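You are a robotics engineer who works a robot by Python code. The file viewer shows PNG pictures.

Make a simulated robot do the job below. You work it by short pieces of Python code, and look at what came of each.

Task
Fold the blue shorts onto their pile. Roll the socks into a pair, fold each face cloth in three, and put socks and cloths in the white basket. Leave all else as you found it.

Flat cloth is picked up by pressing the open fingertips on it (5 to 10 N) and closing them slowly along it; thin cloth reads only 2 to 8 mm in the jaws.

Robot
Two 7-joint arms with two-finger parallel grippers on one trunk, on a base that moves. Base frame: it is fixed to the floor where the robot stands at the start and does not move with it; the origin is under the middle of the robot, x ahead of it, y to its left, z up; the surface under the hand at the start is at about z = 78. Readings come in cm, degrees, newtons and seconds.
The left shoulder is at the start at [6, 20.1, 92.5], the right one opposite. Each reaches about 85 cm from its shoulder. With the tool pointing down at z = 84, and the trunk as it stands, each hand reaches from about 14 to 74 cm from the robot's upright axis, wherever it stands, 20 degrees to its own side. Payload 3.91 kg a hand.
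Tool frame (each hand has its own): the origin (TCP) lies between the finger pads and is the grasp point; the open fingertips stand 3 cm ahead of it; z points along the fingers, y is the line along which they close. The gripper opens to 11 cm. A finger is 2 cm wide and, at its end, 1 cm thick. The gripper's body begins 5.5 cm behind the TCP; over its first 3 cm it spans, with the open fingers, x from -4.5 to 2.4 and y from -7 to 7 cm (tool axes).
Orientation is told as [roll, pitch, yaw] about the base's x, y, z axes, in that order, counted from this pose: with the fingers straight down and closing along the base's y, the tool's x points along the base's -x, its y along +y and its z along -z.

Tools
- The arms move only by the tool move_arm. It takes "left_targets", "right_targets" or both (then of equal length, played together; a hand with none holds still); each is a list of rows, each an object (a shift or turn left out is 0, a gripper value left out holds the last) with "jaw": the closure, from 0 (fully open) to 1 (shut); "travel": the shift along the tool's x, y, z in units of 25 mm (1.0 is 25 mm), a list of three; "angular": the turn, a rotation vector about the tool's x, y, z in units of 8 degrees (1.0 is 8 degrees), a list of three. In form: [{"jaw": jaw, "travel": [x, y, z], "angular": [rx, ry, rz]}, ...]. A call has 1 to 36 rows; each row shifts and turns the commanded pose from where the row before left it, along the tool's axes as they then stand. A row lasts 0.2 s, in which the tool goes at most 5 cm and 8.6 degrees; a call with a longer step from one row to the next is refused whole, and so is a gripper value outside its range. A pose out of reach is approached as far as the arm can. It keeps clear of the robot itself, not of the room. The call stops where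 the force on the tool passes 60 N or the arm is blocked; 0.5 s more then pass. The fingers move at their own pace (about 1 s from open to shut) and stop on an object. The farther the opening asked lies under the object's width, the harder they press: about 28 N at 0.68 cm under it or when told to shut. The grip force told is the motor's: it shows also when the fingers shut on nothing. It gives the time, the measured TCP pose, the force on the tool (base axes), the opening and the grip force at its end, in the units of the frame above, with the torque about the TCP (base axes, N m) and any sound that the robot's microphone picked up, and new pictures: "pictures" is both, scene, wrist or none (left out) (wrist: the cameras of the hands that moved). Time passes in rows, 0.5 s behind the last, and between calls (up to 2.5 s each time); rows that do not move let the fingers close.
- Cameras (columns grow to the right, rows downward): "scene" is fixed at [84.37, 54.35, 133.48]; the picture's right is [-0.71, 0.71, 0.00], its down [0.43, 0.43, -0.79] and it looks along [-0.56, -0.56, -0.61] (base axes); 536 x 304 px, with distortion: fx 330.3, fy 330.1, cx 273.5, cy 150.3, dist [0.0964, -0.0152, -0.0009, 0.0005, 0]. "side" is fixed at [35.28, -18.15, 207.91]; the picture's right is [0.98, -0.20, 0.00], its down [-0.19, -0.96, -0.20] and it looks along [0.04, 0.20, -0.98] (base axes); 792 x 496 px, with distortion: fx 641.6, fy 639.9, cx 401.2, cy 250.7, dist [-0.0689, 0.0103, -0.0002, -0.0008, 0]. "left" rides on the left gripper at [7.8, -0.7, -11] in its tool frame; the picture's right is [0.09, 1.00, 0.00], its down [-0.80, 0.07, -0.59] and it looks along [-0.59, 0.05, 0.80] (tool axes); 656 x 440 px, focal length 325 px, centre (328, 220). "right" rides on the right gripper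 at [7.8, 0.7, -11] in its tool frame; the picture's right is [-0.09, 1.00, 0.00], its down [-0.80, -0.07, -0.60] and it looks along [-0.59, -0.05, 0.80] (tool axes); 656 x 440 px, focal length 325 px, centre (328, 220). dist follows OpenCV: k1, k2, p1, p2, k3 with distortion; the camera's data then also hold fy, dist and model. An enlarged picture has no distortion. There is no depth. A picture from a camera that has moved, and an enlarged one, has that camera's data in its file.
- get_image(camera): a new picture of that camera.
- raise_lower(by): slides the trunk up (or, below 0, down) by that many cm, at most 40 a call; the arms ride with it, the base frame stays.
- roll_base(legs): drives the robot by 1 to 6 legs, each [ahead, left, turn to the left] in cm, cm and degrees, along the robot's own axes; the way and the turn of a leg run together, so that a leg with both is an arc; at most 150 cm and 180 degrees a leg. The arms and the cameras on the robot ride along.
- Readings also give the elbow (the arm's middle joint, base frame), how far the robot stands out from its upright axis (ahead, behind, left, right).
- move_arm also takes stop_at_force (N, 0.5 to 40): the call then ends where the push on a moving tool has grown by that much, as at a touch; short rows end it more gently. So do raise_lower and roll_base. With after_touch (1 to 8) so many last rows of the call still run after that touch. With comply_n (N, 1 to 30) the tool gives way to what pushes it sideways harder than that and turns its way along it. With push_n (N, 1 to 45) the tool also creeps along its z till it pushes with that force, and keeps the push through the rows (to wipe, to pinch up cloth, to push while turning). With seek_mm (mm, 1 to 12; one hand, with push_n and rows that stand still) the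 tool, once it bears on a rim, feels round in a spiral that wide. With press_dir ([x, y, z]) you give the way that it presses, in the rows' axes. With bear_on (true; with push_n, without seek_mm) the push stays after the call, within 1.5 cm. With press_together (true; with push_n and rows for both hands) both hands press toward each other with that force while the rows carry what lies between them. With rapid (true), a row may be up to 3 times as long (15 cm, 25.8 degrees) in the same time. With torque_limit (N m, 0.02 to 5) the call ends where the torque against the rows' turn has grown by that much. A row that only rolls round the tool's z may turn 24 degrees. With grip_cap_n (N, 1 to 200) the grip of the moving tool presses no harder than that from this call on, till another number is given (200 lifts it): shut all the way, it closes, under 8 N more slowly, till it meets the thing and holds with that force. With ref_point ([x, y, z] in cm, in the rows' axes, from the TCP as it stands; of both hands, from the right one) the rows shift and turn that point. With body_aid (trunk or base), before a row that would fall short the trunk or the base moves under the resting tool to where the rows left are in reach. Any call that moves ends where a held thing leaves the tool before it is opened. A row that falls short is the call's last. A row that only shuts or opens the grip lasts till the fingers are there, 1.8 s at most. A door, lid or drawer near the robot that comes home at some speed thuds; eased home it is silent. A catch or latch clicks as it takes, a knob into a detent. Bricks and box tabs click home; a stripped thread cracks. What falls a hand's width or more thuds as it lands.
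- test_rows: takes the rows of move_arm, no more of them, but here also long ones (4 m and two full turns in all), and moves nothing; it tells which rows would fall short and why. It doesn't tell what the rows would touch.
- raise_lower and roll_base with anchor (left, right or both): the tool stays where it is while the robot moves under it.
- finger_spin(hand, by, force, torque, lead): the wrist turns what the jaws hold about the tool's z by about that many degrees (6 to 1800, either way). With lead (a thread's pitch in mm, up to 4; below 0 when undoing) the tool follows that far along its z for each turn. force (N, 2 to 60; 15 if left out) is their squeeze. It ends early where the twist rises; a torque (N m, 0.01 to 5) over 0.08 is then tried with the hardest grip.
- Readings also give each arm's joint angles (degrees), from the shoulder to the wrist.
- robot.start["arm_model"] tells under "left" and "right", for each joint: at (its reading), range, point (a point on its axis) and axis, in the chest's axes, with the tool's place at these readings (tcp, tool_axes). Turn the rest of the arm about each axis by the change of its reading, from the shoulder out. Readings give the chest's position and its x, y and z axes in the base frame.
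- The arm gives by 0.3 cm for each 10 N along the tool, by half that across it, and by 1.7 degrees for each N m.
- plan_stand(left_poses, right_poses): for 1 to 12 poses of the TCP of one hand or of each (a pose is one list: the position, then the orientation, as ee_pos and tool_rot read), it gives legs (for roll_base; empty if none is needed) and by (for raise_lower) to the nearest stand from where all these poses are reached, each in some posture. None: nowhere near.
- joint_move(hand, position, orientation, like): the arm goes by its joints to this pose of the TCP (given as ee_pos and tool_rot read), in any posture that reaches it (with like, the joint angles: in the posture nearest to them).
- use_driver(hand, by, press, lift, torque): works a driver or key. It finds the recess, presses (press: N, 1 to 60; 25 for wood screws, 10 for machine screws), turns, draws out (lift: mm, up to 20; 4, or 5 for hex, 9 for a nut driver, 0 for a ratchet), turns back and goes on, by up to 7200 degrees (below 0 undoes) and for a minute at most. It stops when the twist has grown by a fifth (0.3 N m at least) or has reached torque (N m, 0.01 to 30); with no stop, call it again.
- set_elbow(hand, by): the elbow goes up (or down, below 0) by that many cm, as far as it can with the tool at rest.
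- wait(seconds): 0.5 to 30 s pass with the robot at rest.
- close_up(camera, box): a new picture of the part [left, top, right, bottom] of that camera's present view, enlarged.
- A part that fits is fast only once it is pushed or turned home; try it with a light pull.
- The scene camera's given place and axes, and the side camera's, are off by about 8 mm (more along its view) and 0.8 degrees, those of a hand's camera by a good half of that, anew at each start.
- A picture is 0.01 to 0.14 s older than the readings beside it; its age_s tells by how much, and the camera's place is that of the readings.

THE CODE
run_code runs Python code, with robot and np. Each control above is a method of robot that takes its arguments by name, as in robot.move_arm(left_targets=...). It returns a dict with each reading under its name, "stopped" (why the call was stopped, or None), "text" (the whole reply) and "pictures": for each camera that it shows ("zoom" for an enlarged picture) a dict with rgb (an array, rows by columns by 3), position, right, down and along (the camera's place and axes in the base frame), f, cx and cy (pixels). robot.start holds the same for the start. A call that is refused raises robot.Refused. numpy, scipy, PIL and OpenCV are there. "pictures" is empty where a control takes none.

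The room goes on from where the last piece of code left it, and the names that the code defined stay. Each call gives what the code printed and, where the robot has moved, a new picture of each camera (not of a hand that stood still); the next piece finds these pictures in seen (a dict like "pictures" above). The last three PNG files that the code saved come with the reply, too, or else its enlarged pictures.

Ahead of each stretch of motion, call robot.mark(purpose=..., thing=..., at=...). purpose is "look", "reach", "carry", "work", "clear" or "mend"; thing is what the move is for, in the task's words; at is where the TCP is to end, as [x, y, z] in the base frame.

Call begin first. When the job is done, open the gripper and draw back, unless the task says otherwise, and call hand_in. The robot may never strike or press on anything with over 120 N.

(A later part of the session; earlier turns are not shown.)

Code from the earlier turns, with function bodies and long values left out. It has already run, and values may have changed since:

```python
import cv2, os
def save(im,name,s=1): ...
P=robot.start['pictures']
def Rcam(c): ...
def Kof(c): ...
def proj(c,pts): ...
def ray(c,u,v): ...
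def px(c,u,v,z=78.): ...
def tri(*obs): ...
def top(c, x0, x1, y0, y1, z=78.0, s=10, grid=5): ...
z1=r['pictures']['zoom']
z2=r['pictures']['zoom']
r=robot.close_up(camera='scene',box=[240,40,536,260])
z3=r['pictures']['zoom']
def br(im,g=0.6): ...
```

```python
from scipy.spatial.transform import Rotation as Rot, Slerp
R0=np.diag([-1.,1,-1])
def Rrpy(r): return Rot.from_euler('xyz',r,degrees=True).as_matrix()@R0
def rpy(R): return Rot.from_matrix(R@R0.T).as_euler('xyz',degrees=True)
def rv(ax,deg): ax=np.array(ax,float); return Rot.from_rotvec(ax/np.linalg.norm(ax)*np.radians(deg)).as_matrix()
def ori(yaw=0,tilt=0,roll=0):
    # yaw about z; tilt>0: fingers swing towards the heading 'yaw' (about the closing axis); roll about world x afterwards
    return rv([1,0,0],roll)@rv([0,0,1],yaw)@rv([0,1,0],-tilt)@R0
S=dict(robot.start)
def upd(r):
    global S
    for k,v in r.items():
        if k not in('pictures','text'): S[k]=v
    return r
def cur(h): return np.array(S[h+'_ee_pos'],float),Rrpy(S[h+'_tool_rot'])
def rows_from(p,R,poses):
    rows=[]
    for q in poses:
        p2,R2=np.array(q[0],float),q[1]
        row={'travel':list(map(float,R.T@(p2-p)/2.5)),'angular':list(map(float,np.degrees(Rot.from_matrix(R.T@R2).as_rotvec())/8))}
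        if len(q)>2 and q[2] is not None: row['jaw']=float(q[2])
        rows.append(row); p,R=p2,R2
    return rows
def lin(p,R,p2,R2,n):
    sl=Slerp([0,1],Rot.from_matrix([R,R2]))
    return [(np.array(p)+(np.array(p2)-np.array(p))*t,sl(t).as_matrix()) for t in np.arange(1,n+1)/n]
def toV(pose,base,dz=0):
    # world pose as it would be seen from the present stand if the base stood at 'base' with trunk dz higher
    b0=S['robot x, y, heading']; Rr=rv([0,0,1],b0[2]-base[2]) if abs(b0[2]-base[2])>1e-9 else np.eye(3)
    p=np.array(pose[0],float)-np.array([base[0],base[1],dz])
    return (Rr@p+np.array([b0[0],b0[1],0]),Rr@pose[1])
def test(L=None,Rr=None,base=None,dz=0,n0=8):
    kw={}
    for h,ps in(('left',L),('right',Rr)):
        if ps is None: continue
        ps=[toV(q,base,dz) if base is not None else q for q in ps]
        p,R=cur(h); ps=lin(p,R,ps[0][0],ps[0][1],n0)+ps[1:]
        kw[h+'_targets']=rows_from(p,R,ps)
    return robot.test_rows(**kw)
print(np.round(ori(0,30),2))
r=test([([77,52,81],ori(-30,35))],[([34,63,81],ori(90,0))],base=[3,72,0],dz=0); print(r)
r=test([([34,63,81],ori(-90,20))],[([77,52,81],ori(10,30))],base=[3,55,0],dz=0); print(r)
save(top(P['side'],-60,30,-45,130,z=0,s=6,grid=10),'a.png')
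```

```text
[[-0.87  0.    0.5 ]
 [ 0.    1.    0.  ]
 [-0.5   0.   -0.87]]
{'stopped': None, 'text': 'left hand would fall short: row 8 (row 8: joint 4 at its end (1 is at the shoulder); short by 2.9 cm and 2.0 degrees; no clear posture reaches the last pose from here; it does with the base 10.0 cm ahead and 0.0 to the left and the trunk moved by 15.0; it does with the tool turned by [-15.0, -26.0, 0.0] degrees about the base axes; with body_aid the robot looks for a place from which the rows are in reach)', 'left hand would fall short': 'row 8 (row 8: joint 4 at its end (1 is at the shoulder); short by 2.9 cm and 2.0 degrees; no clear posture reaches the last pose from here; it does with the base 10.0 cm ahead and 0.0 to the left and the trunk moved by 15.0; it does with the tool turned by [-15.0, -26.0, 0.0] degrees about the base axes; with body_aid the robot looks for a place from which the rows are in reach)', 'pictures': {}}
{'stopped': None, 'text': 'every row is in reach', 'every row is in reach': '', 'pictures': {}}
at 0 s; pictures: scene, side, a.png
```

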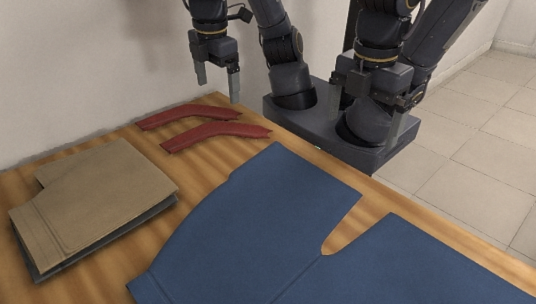

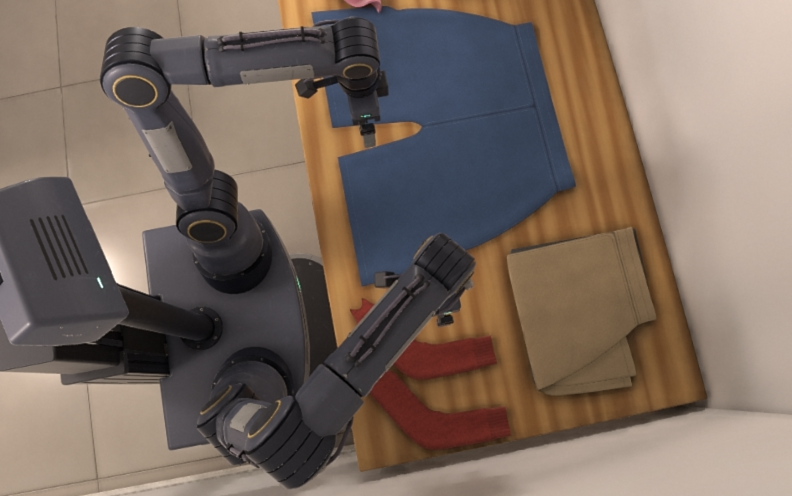

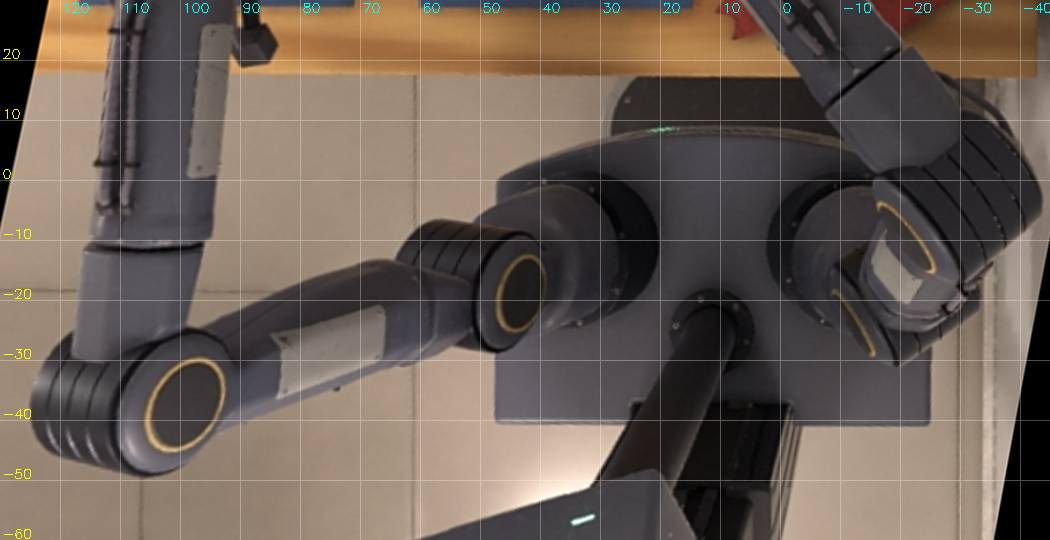

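```python
def short(r):
    t=r['text']; 
    if t.startswith('every'): return 'OK'
    import re
    return ' | '.join(re.sub(r'; (no clear|it does|with body|another).*','',l) for l in t.split('\n'))
print('L-near end')
for dz in (0,13):
  for b in ([3,0,0],[3,8,0],[3,16,0],[0,0,20]):
    for lt in (0,25):
        yaw=np.degrees(np.arctan2(16-(b[1]-20),68))
        r=test([([34,5,82],ori(90,lt))],[([77,16,82],ori(yaw,35))],base=b,dz=dz,n0=12); print(dz,b,lt,short(r))
print('R-near start')
for dz in (0,13):
  for b in ([3,68,0],[3,60,0],[3,52,0],[0,68,-20]):
    for lt in (0,25):
        yaw=np.degrees(np.arctan2(52-(b[1]+20),68))
        r=test([([77,52,81],ori(yaw,35))],[([34,63,81],ori(-90,lt))],base=b,dz=dz,n0=12); print(dz,b,lt,short(r))
```

```text
L-near end
0 [3, 0, 0] 0 right hand would fall short: row 12 (row 12: the arm would meet the other arm; short by 1.5 cm and 2.0 degrees; the last pose is in reach with the trunk moved by 5.0 cm
0 [3, 0, 0] 25 left hand would fall short: row 11, 12 (row 11: the arm would meet the other arm; short by 1.3 cm and 4.0 degrees | right hand would fall short: row 12 (row 12: the arm would meet the other arm; short by 2.3 cm and 3.0 degrees; the last pose is in reach with the trunk moved by 5.0 cm
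0 [3, 8, 0] 0 OK
0 [3, 8, 0] 25 left hand would fall short: row 11 (row 11: the arm would meet the other arm; short by 2.4 cm and 6.0 degrees
0 [3, 16, 0] 0 left hand would fall short: row 12 (row 12: the arm would meet the other arm; short by 1.7 cm and 3.0 degrees
0 [3, 16, 0] 25 left hand would fall short: row 10, 11 (row 10: the arm would meet the other arm; short by 0.5 cm and 1.0 degrees
0 [0, 0, 20] 0 OK
0 [0, 0, 20] 25 left hand would fall short: row 12 (row 12: the arm would meet the other arm; short by 2.0 cm and 4.0 degrees
13 [3, 0, 0] 0 right hand would fall short: row 12 (row 12: joint 4 at its end (1 is at the shoulder); short by 0.5 cm and 0.0 degrees; the last pose is in reach with the trunk moved by -5.0 cm
13 [3, 0, 0] 25 left hand would fall short: row 12 (row 12: the arm would meet the other arm; short by 1.6 cm and 4.0 degrees | right hand would fall short: row 12 (row 12: the arm would meet the other arm; short by 1.9 cm and 2.0 degrees; the last pose is in reach with the trunk moved by -5.0 cm
13 [3, 8, 0] 0 OK
13 [3, 8, 0] 25 left hand would fall short: row 12 (row 12: the arm would meet the other arm; short by 2.1 cm and 4.0 degrees | right hand would fall short: row 12 (row 12: the arm would meet the other arm; short by 1.4 cm and 1.0 degrees
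13 [3, 16, 0] 0 OK
13 [3, 16, 0] 25 left hand would fall short: row 12 (row 12: the arm would meet the other arm; short by 3.4 cm and 6.0 degrees | right hand would fall short: row 11, 12 (row 11: the arm would meet the other arm; short by 1.0 cm and 1.0 degrees
13 [0, 0, 20] 0 OK
13 [0, 0, 20] 25 OK
R-near start
0 [3, 68, 0] 0 left hand would fall short: row 12 (row 12: the arm would meet the other arm; short by 0.8 cm and 1.0 degrees; the last pose is in reach with the trunk moved by 10.0 cm
0 [3, 68, 0] 25 left hand would fall short: row 12 (row 12: the arm would meet the other arm; short by 2.6 cm and 2.0 degrees; the last pose is in reach with the trunk moved by 10.0 cm
0 [3, 60, 0] 0 OK
0 [3, 60, 0] 25 left hand would fall short: row 12 (row 12: the arm would meet the other arm; short by 1.3 cm and 1.0 degrees
0 [3, 52, 0] 0 OK
0 [3, 52, 0] 25 left hand would fall short: row 11, 12 (row 11: the arm would meet the other arm; short by 0.8 cm and 1.0 degrees | right hand would fall short: row 12 (row 12: the arm would meet the other arm; short by 2.3 cm and 8.0 degrees
0 [0, 68, -20] 0 OK
0 [0, 68, -20] 25 OK
13 [3, 68, 0] 0 OK
13 [3, 68, 0] 25 left hand would fall short: row 12 (row 12: the arm would meet the other arm; short by 1.9 cm and 1.0 degrees; the last pose is in reach with the trunk moved by -5.0 cm
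13 [3, 60, 0] 0 OK
13 [3, 60, 0] 25 left hand would fall short: row 12 (row 12: the arm would meet the other arm; short by 1.7 cm and 1.0 degrees
13 [3, 52, 0] 0 OK
13 [3, 52, 0] 25 left hand would fall short: row 12 (row 12: the arm would meet the other arm; short by 3.7 cm and 3.0 degrees
13 [0, 68, -20] 0 OK
13 [0, 68, -20] 25 OK
at 0 s; pictures: scene, side
```

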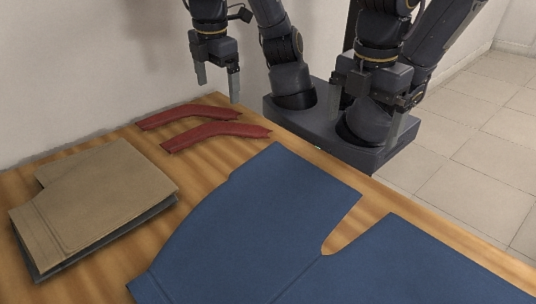

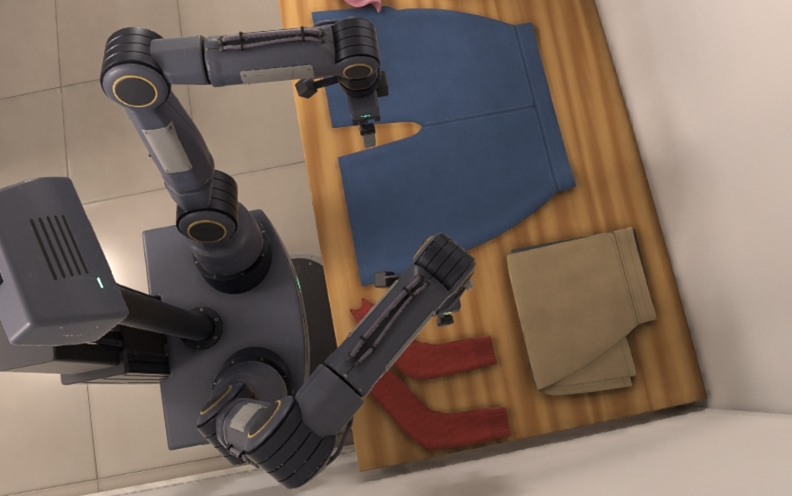

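```python
def show(r,keys=('t','stopped')):
    print(r['text'])
robot.mark(purpose='reach',thing='blue shorts',at=[77,52,81])
r=upd(robot.raise_lower(by=13)); show(r)
```

```text
t: 2.1
left_ee_pos: [38.03, 29.8, 114.7]
left_tool_rot: [-0.2, 0.0, 0.1]
left_wrist_force: [-0.4, -0.1, 0.1]
left_moment: [0.01, -0.05, 0.01]
left_width: 10.99
left_gripper_force: 0.0
left_joint angles: [0.7, 1.3, 2.8, 93.3, -20.0, 86.3, 3.7]
left_elbow: [6.8, 31.7, 137.3]
right_ee_pos: [44.45, -3.73, 111.88]
right_tool_rot: [-0.1, 0.2, 0.0]
right_wrist_force: [0.1, -0.1, -0.6]
right_moment: [0.01, 0.01, 0.0]
right_width: 10.99
right_gripper_force: 0.0
right_joint angles: [-28.7, 28.3, 6.0, 80.6, -19.4, 83.4, 38.6]
right_elbow: [20.1, -23.1, 136.1]
trunk travel left (down, up): [-49.9, 9.1]
robot x, y, heading: [-0.3, 0.3, 0.0]
stands out: [50.0, 29.0, 38.0, 30.0]
chest position: [0.15, 0.06, 105.49]
chest axes: [[1.0, 0.0, -0.0016], [0.0, 1.0, -0.0006], [0.0016, 0.0006, 1.0]]
at 2 s; pictures: scene, right, left, side
```

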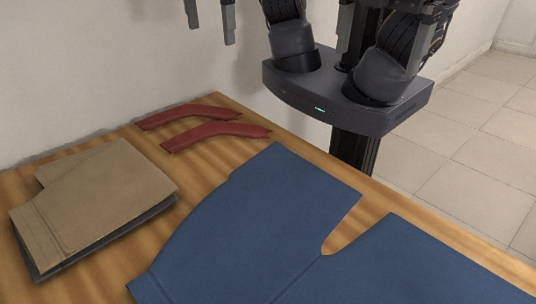

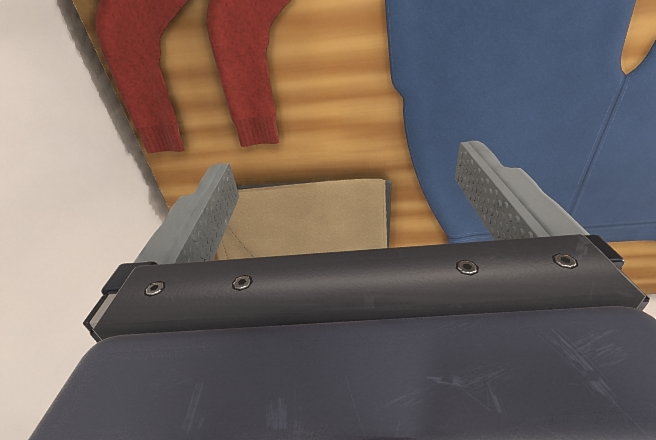

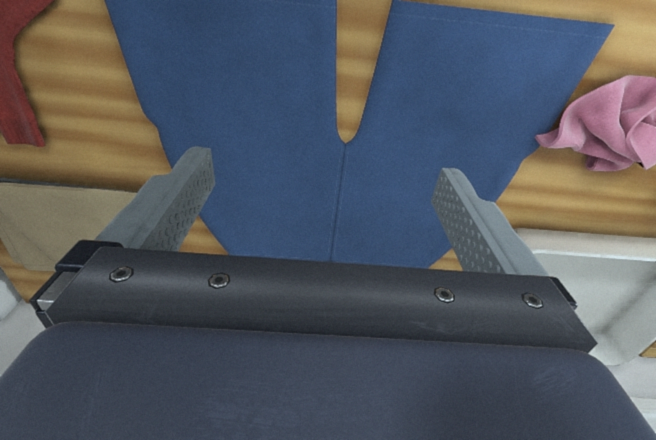

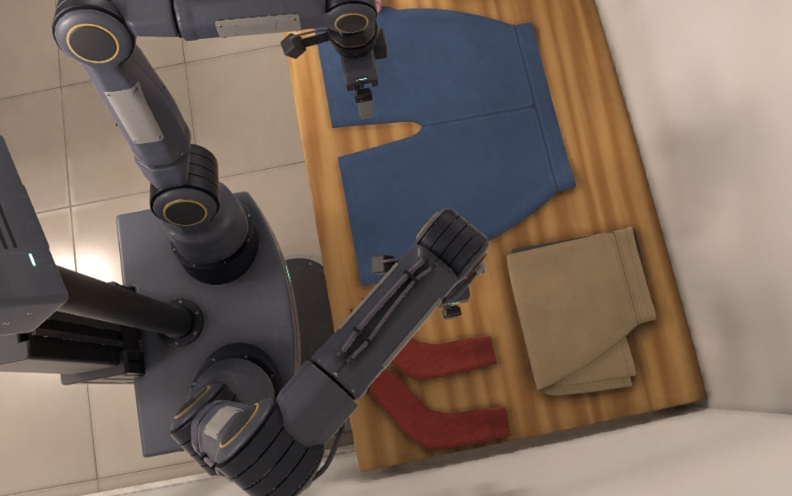

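```python
A1=dict(seen)
save(top(seen['left'],15,100,-10,105,s=11),'a.png')
save(top(seen['right'],15,100,-45,70,s=11),'b.png')
YF=33.8
def arcH(a,r=29.0): return np.array([35.3,YF+r*np.cos(np.radians(a)),81+r*np.sin(np.radians(a))])
def arcW(a,r=17.5): return np.array([77,YF+r*np.cos(np.radians(a)),81+r*np.sin(np.radians(a))])
def rideto(q,b0,b1):
    Rr=rv([0,0,1],b1[2]-b0[2]); return (Rr@(np.array(q[0])-[b0[0],b0[1],0])+[b1[0],b1[1],0],Rr@q[1])
for b0,b1 in (([-3,54,-16],[0,13,0]),([-3,58,-16],[0,17,0]),([-2.5,52,-14],[0,13,0])):
  for yaw in (-20,):
    OW=ori(yaw,35)
    L=[(arcW(a),rv([1,0,0],a*0.25)@OW) for a in np.linspace(0,60,7)]
    Rr=[(arcH(a),ori(90,a*0.0)) for a in np.linspace(0,60,7)]
    print(b0,short(test(L,Rr,base=b0,n0=12)))
    l1=rideto(L[-1],b0,b1); r1=rideto(Rr[-1],b0,b1); print(l1[0],r1[0])
    for phi in (35,50):
        L2=lin(l1[0],l1[1],arcW(180)+[0,0,1],rv([1,0,0],phi)@OW,6); R2=lin(r1[0],r1[1],arcH(180)+[0,0,1],ori(90,38),6)
        print('  ',phi,short(test([l1]+L2,[r1]+R2,base=b1,n0=12)))
```

```text
[-3, 54, -16] OK
[80.0569834  24.04454205 96.15544457] [ 38.38745588  18.07771906 106.11473671]
   35 OK
   50 left hand would fall short: row 17, 18 (row 17: joint 4 at its end (1 is at the shoulder); short by 0.9 cm and 2.0 degrees
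[-3, 58, -16] left hand would fall short: row 17, 18 (row 17: the arm would meet the other arm; short by 0.8 cm and 1.0 degrees | right hand would fall short: row 17 (row 17: the arm would meet the other arm; short by 1.8 cm and 0.0 degrees
[81.15953282 24.19949526 96.15544457] [ 39.49000531  18.23267228 106.11473671]
   35 left hand would fall short: row 12, 13, 14, 15, 16, 17, 18 (row 12: joint 4 at its end (1 is at the shoulder); short by 2.3 cm and 1.0 degrees
   50 left hand would fall short: row 12, 13, 14, 15, 16, 17, 18 (row 12: joint 4 at its end (1 is at the shoulder); short by 2.3 cm and 1.0 degrees
[-2.5, 52, -14] OK
[79.42467215 23.06349609 96.15544457] [ 37.57228947  18.55455347 106.11473671]
   35 OK
   50 left hand would fall short: row 18 (row 18: joint 4 at its end (1 is at the shoulder); short by 2.7 cm and 6.0 degrees
at 2 s; pictures: scene, side, a.png, b.png
```

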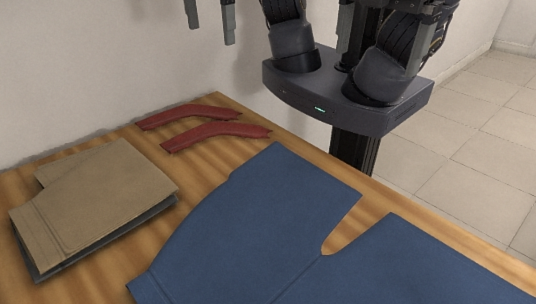

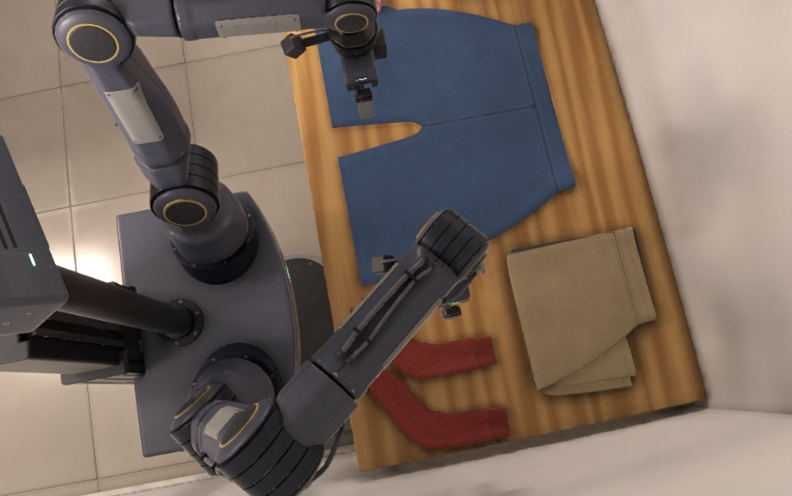

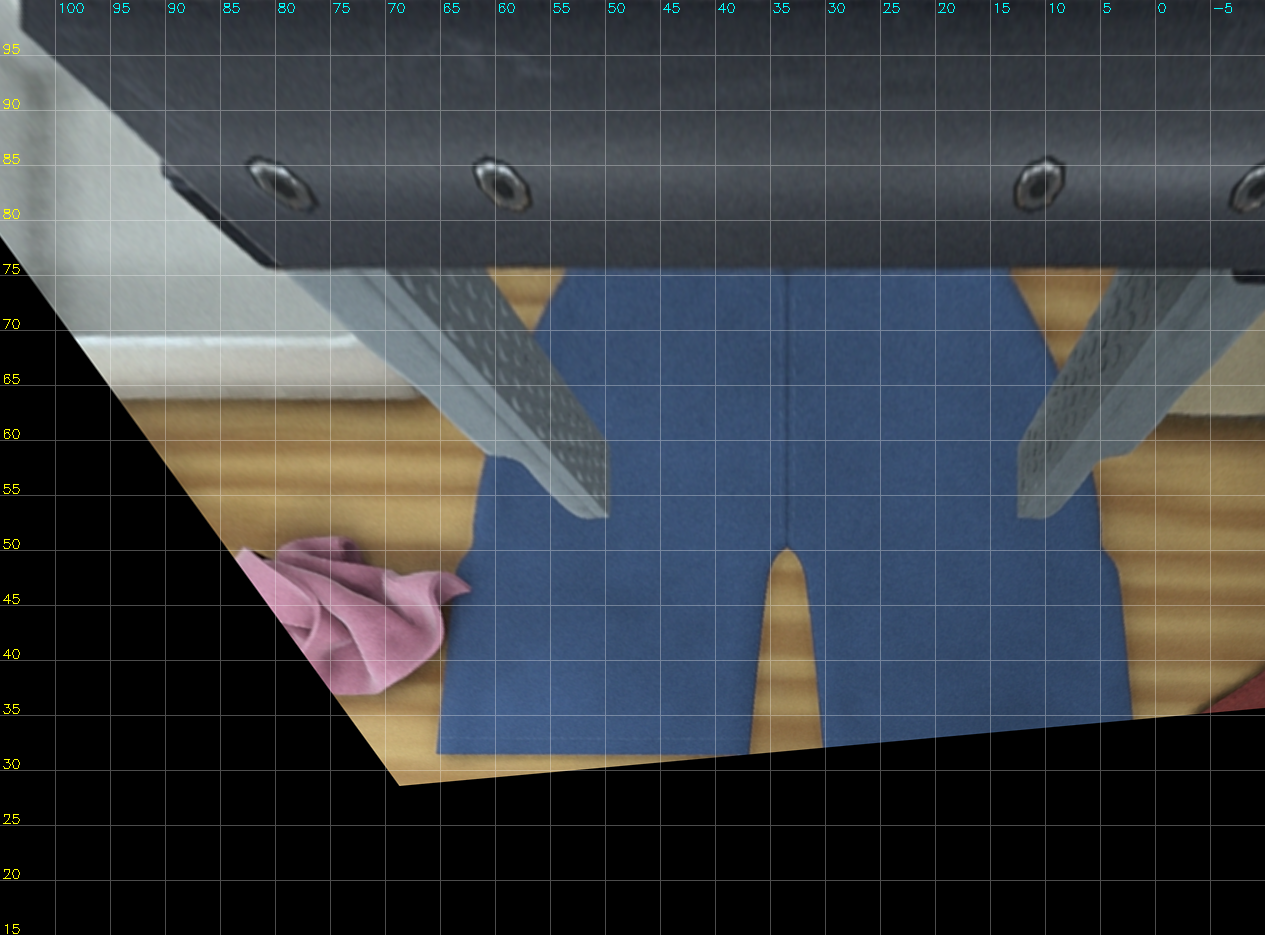

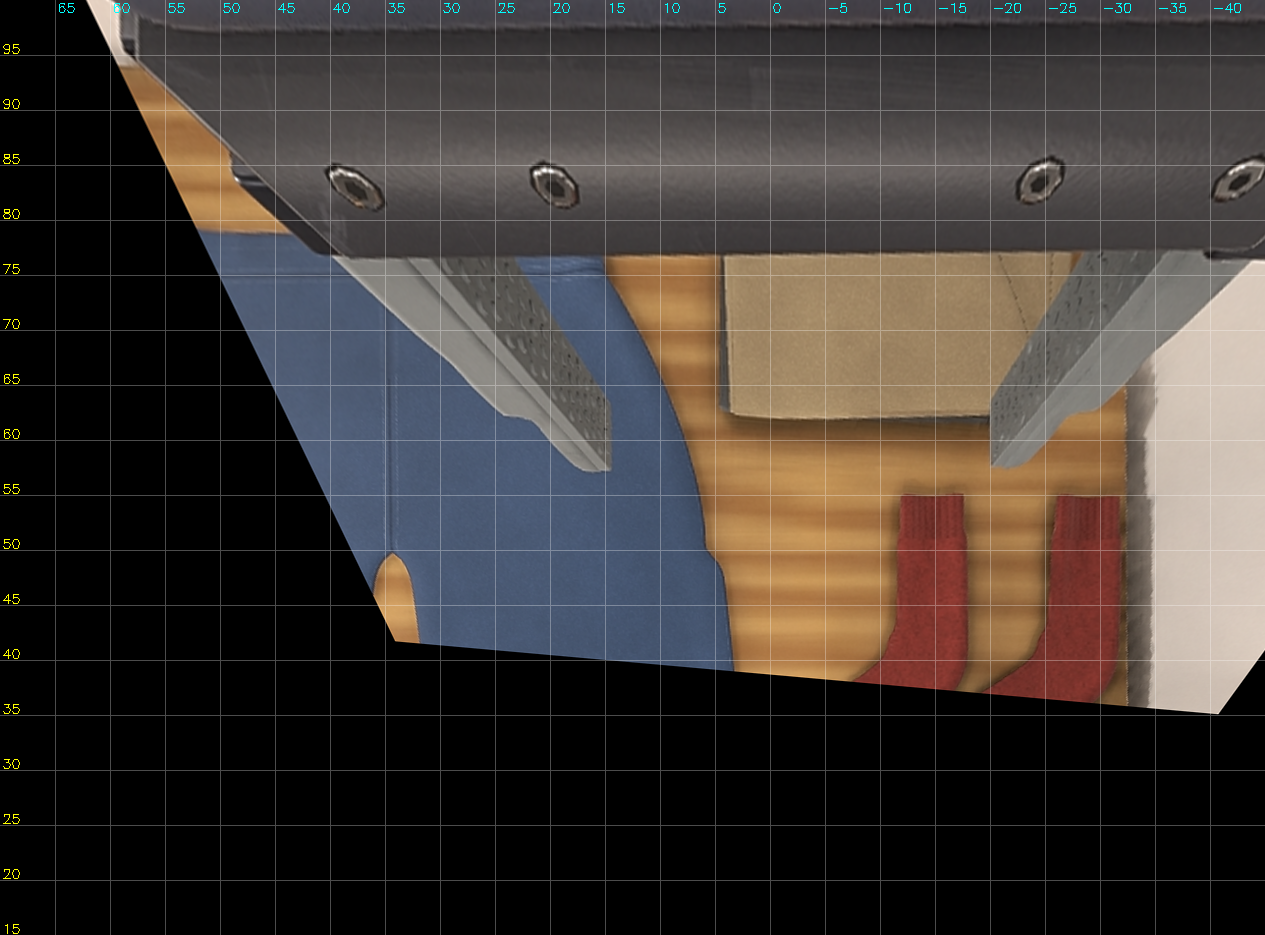

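```python
def leg(to):
    b=S['robot x, y, heading']; th=np.radians(to[2]-b[2])
    d=rv([0,0,1],-b[2]-np.degrees(th)/2)@np.array([to[0]-b[0],to[1]-b[1],0])
    k=1 if abs(th)<1e-6 else (th/2)/np.sin(th/2)
    return [float(d[0]*k),float(d[1]*k),float(np.degrees(th))]
l=leg([-2.5,54,-16]); print(l)
r=upd(robot.roll_base(legs=[l])); show(r)
```

```text
[-9.68361913964846, 53.04339793548537, -16.0]
t: 5.3
left_ee_pos: [42.53, 71.58, 114.83]
left_tool_rot: [-0.1, 0.1, -16.0]
left_wrist_force: [0.0, -0.4, -0.2]
left_moment: [0.05, 0.0, 0.01]
left_width: 10.99
left_gripper_force: 0.1
left_joint angles: [0.6, 1.2, 2.9, 93.2, -20.0, 86.6, 3.7]
left_elbow: [13.0, 82.2, 137.3]
right_ee_pos: [39.48, 37.62, 111.94]
right_tool_rot: [0.0, 0.1, -16.1]
right_wrist_force: [0.6, -0.5, 0.5]
right_moment: [0.06, 0.08, 0.0]
right_width: 10.99
right_gripper_force: 0.1
right_joint angles: [-28.7, 28.3, 6.0, 80.5, -19.4, 83.5, 38.6]
right_elbow: [10.7, 25.8, 136.1]
trunk travel left (down, up): [-49.9, 9.1]
robot x, y, heading: [-2.03, 53.71, -15.9]
stands out: [50.0, 29.0, 38.0, 30.0]
chest position: [-2.02, 53.5, 105.49]
chest axes: [[0.9611, -0.2761, -0.0017], [0.2761, 0.9611, 0.0], [0.0016, -0.0005, 1.0]]
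at 5 s; pictures: scene, right, left, side
```

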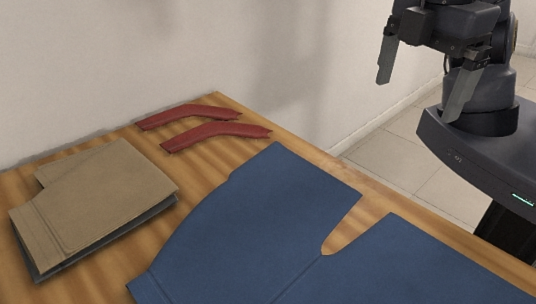

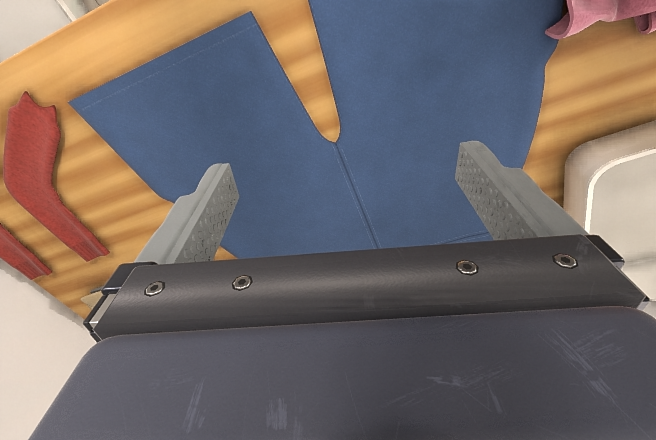

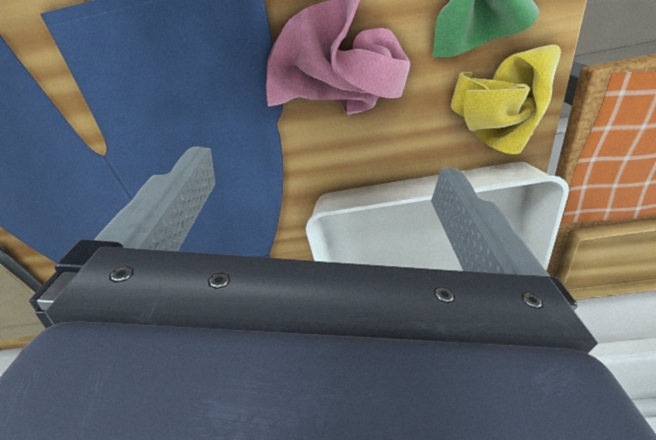

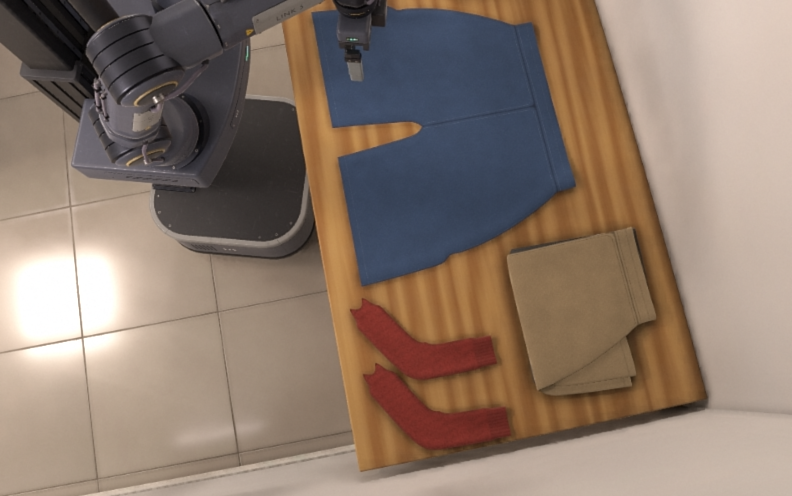

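```python
A2=dict(seen)
save(top(seen['left'],15,100,30,135,s=11),'a.png')
save(top(seen['side'],-35,35,10,100,z=19,s=12),'b.png')
save(top(seen['right'],15,100,-35,80,s=11),'c.png')
```

```text
at 5 s; pictures: a.png, b.png, c.png
```

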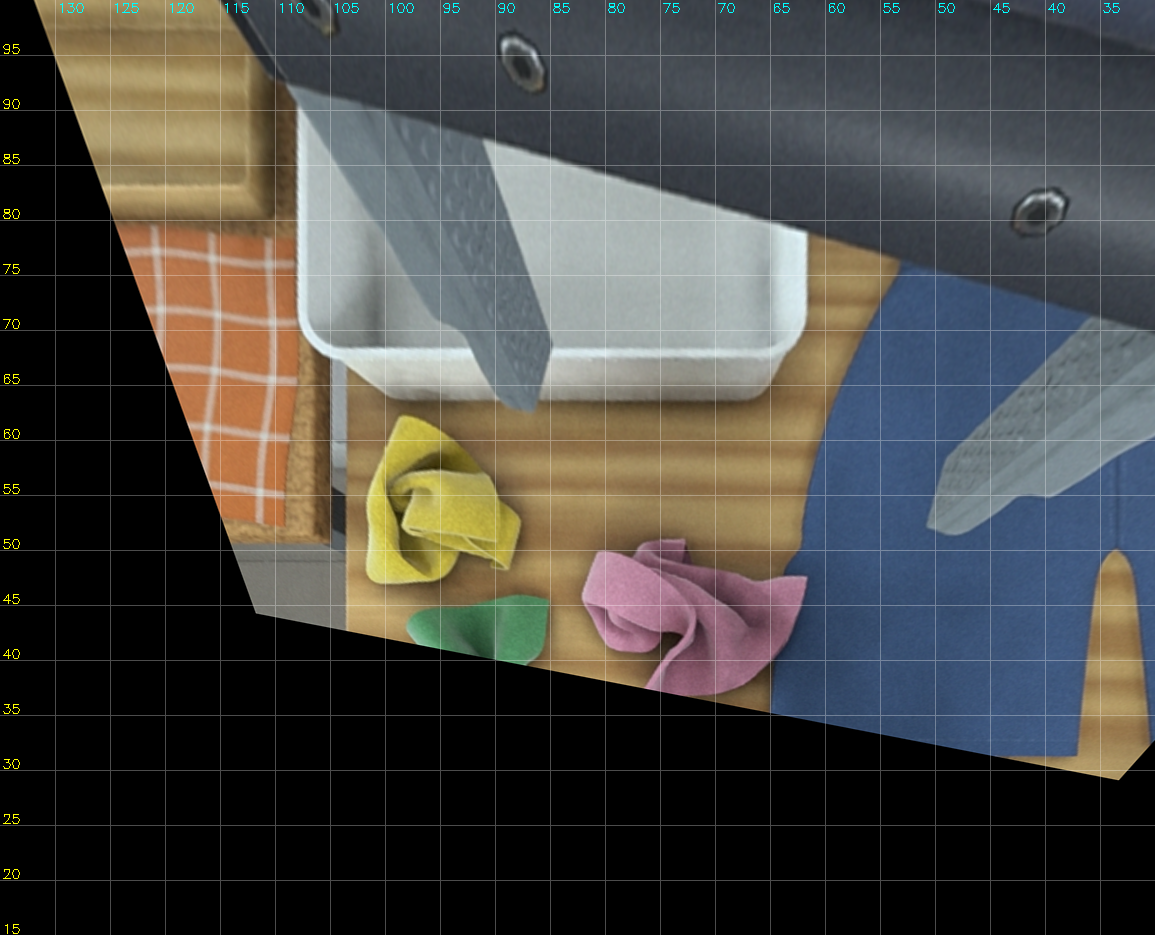

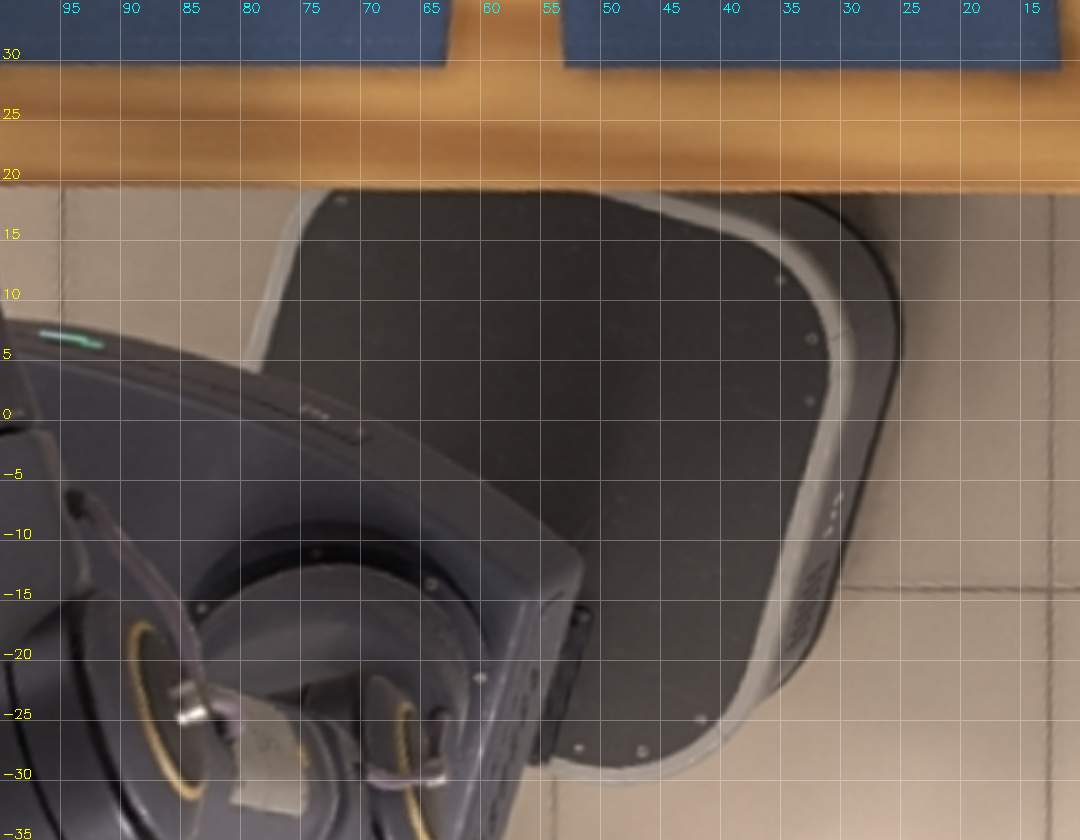

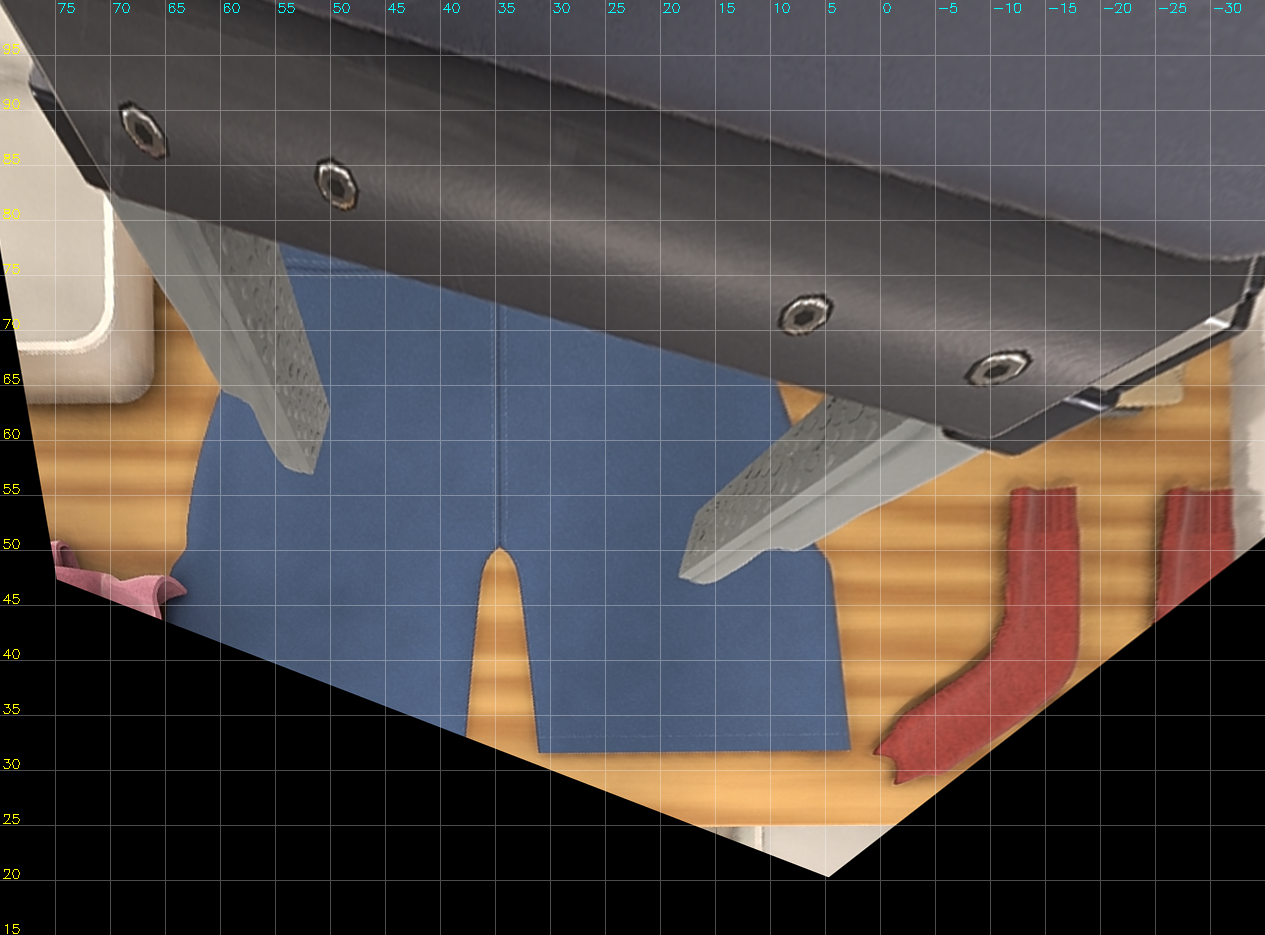

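```python
from scipy.interpolate import PchipInterpolator, CubicSpline
from scipy.spatial.transform import RotationSpline
def J(w): return float(np.clip(1-w/11.,0,1))
def sample(start,wps,ts,u):
    # smooth path through start and waypoints (pos,R[,jaw]) at parameter values ts
    ps=np.array([start[0]]+[w[0] for w in wps],float); Rs=Rot.from_matrix([start[1]]+[w[1] for w in wps])
    pos=PchipInterpolator(ts,ps)(u); rot=Slerp(ts,Rs)(np.clip(u,ts[0],ts[-1])).as_matrix()
    js=[start[2]]
    for w in wps: js.append(w[2] if len(w)>2 and w[2] is not None else js[-1])
    jj=np.interp(u,ts,js)
    return [(pos[i],rot[i],jj[i]) for i in range(len(u))]
JAW={'left':0.,'right':0.}
def plan(L=None,R=None,v=3.8,w=7.5,ease=True,starts=None):
    hs={h:x for h,x in(('left',L),('right',R)) if x}
    st={h:(starts[h] if starts else (*cur(h),JAW[h])) for h in hs}
    n=len(next(iter(hs.values()))); dur=[]
    for i in range(n):
        d=0.3
        for h,x in hs.items():
            a=st[h] if i==0 else x[i-1]; b=x[i]
            d=max(d,np.linalg.norm(np.array(b[0],float)-np.array(a[0],float))/v,np.degrees(Rot.from_matrix(a[1].T@b[1]).magnitude())/w)
        dur.append(d)
    ts=np.r_[0,np.cumsum(dur)]; N=max(1,int(np.ceil(ts[-1]+(1 if ease else 0))))
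    while True:
        s=np.arange(1,N+1)/N
        if ease and N>3:
            wt=np.ones(N); wt[0]=.5; wt[-1]=.45; s=np.cumsum(wt)/wt.sum()
        out={h:sample(st[h],x,ts,s*ts[-1]) for h,x in hs.items()}
        rows={h:rows_from(st[h][0],st[h][1],out[h]) for h in hs}
        if all(np.linalg.norm(q['travel'])*2.5<=min(4.9,v*1.3) and np.linalg.norm(q['angular'])*8<=8.5 for h in hs for q in rows[h]): break
        N+=1
    return rows
def brief(r):
    print('t',r.get('t'),'stopped',r.get('stopped'))
    for h in('left','right'):
        if h+'_ee_pos' in r: print(' ',h,r[h+'_ee_pos'],r[h+'_tool_rot'],'F',r.get(h+'_wrist_force'),'w',r.get(h+'_width'),'g',r.get(h+'_gripper_force'),'elb',r.get(h+'_elbow'))
    for l in r['text'].split('\n'):
        k=l.split(':')[0]
        if not(k.startswith(('left_','right_')) or k in('t','chest position','chest axes','stands out','trunk travel left (down, up)')): print('  ',l)
def run(rows,check=True,**kw):
    n=len(next(iter(rows.values())))
    if check and n<=36:
        t=robot.test_rows(**{h+'_targets':x for h,x in rows.items()})
        if not t['text'].startswith('every'): print('NOT RUN:',t['text']); raise RuntimeError('reach')
    for i in range(0,n,36):
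        r=upd(robot.move_arm(**{h+'_targets':x[i:i+36] for h,x in rows.items()},**kw))
        if r['stopped']: break
    for h,x in rows.items():
        for q in x:
            if 'jaw' in q: JAW[h]=q['jaw']
    brief(r); return r
def go(L=None,R=None,v=3.8,w=7.5,**kw): return run(plan(L,R,v,w),**kw)
def dry(L=None,R=None,v=3.8,w=7.5):
    rows=plan(L,R,v,w); n=len(next(iter(rows.values())))
    t=robot.test_rows(**{h+'_targets':x[:36] for h,x in rows.items()}); print(n,'rows',t['text'])
def tcp(c,R):
    # TCP for the lowest edge of the fingertips at the point c
    s=-np.sign(R[2,0]) if abs(R[2,0])>0.08 else 0
    return np.array(c,float)-3*R[:,2]-0.8*s*R[:,0]
OW=ori(-20,35); OH=ori(90,0)
pw=tcp([77.3,50.4,78.3],OW); ph=tcp([35,63.8,78.3],OH); print(pw,ph)
L=[([66,60,101],ori(-18,24),J(7)),(pw+[0,0,4],OW,J(5))]
R=[([36,56,98],ori(58,0),J(7)),(ph+[0,0,4],OH,J(5))]
dry(L,R)
robot.mark(purpose='reach',thing='blue shorts, left waist and hem corners',at=list(pw))
go(L,R)
```

```text
[76.29884427 50.76439089 81.21631728] [35.  63.8 81.3]
17 rows every row is in reach
t 9.9 stopped None
  left [76.23, 50.81, 85.39] [-0.1, -34.8, -19.9] F [1.4, -0.5, -0.9] w 5.18 g 0.0 elb [40.4, 66.8, 117.5]
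  right [34.9, 63.87, 85.32] [0.0, 0.2, 89.9] F [0.1, 0.1, -0.1] w 5.11 g 0.0 elb [25.2, 40.3, 124.0]
   left joints allow a turn about the tool's z of: [200.0, -60.0]
   right joints allow a turn about the tool's z of: [110.0, -160.0]
   robot x, y, heading: [-2.04, 53.7, -15.9]
at 10 s; pictures: scene, right, left, side
```

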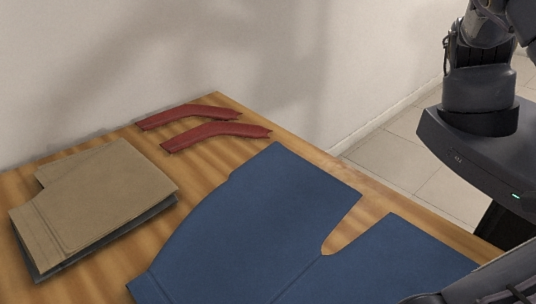

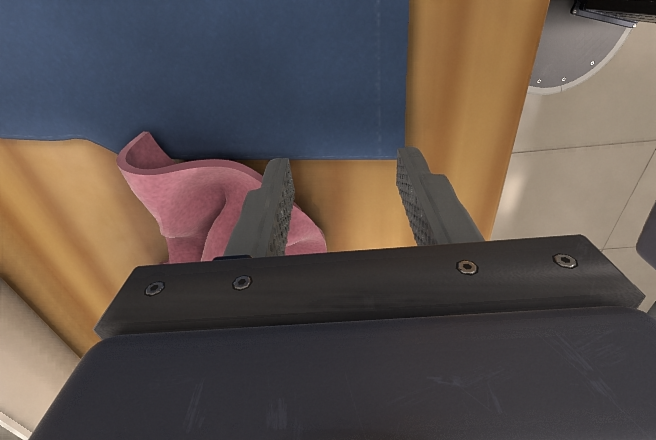

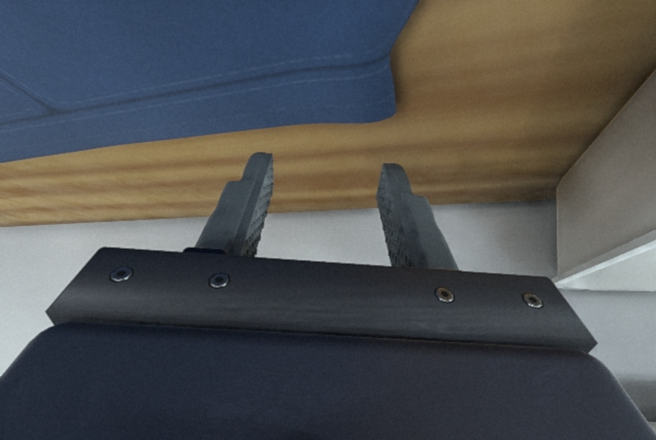

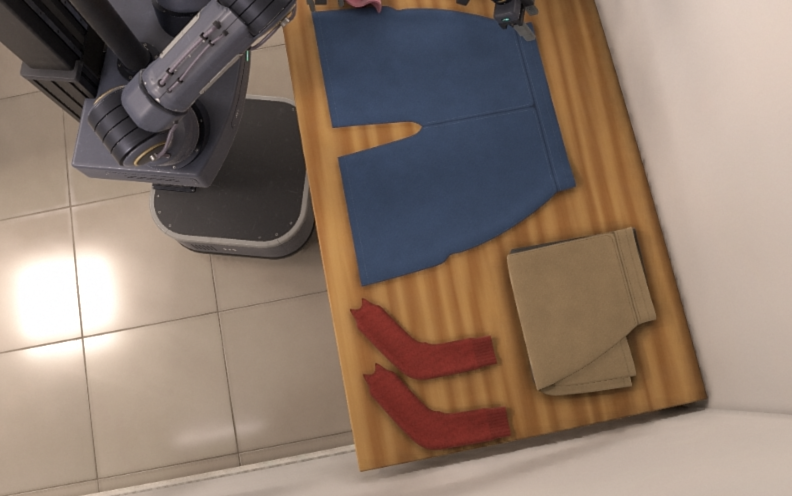

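```python
A0=dict(robot.start['pictures']); A3=dict(seen)
SS={'A3':dict(S)}
V={'A0':A0,'A1':A1,'A2':A2,'A3':A3}
obs={
'crotch':[('A2','side',422,127),('A0','scene',323,255),('A0','left',350,185),('A1','left',345,143.5),('A1','right',624.5,75),('A2','left',106,156),('A2','right',335,143)],
'Rin':[('A2','side',338.5,157.5),('A0','scene',362,195),('A2','right',251.5,11)],
'Lin':[('A2','side',332.5,127),('A0','scene',391,212),('A0','left',415,7),('A2','left',42,15)],
'Lout':[('A2','side',312.5,12),('A1','left',614,24),('A3','right',405,159)],
'Rout':[('A2','side',361.5,286),('A0','scene',276,141),('A2','right',69,103)],
'band':[('A2','side',535,106),('A3','left',55,112)],
'toe1':[('A2','side',363,298),('A0','scene',273,130),('A2','right',26,92)],
'toe2':[('A2','side',350,310),('A2','right',54,106),('A0','scene',269,137)],
'cuffR':[('A2','side',496,363),('A0','scene',160,144.5),('A0','right',208,187),('A1','right',241,146),('A2','right',87,261)],
'cuffL':[('A2','side',491,336),('A0','scene',170,153),('A0','right',263,188),('A1','right',279,143),('A2','right',109,252),('A1','left',45,145)],
'cuff2R':[('A2','side',510,435),('A0','scene',135,123),('A0','right',96,199),('A1','right',149,153)],
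'cuff2L':[('A2','side',506,408),('A0','scene',144,130),('A0','right',143,197),('A1','right',184,150)],
'pinktip':[('A2','side',380,12),('A0','left',591,178),('A1','left',535,138),('A2','left',268,106),('A2','right',546,32),('A3','right',146,131)],
}
def montage(items,h=14,s=6,ncol=8):
    tiles=[]
    for lab,im,u,v in items:
        M=np.array([[s,0,(h-u)*s],[0,s,(h-v)*s]],float)
        t=cv2.warpAffine(im,M,(2*h*s,2*h*s),flags=cv2.INTER_CUBIC); t=(255*(t/255.)**.75).astype(np.uint8)
        cv2.drawMarker(t,(h*s,h*s),(0,255,0),cv2.MARKER_CROSS,9,1); cv2.putText(t,lab,(2,12),0,.42,(255,255,0),1); t[-1]=0;t[:,-1]=0; tiles.append(t)
    while len(tiles)%ncol: tiles.append(np.zeros_like(tiles[0]))
    return np.vstack([np.hstack(tiles[i:i+ncol]) for i in range(0,len(tiles),ncol)])
save(montage([(k+' '+a+c,V[a][c]['rgb'],u,v) for k,o in obs.items() for a,c,u,v in o]),'a.png')
def camT(c,pose): p,R=pose; return R.T@(np.array(c['position'])-p),Rcam(c)@R
for h in('left','right'):
    p,R=cur(h); w=S[h+'_width']/2
    im=cv2.resize(A3[h]['rgb'],None,fx=4,fy=4,interpolation=cv2.INTER_CUBIC)
    for sx in(-1,1):
        for y in(-w-1,-w,w,w+1):
            for z in (3,0):
                u,v=proj(A3[h],p+R@np.array([sx,y,z]))[0]; cv2.circle(im,(int(u*4+2),int(v*4+2)),3,(255,0,0) if z else (0,255,0),-1)
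    save(im[480:1100,760:2000],h+'.png'); print(camT(A3[h],cur(h)))
```

```text
(array([  7.83082715,  -0.662844  , -10.94590718]), array([[ 8.81870859e-02,  9.96048354e-01,  4.17612873e-04],
       [-8.00819009e-01,  7.12236126e-02, -5.94611235e-01],
       [-5.92285704e-01,  5.20883599e-02,  8.04058305e-01]]))
(array([  7.69959546,   0.64662978, -11.00319043]), array([[-8.77630763e-02,  9.96154690e-01,  2.93651482e-04],
       [-8.01756916e-01, -7.03971702e-02, -5.93602270e-01],
       [-5.91204977e-01, -5.23731420e-02,  8.04741212e-01]]))
at 10 s; pictures: a.png, left.png, right.png
```

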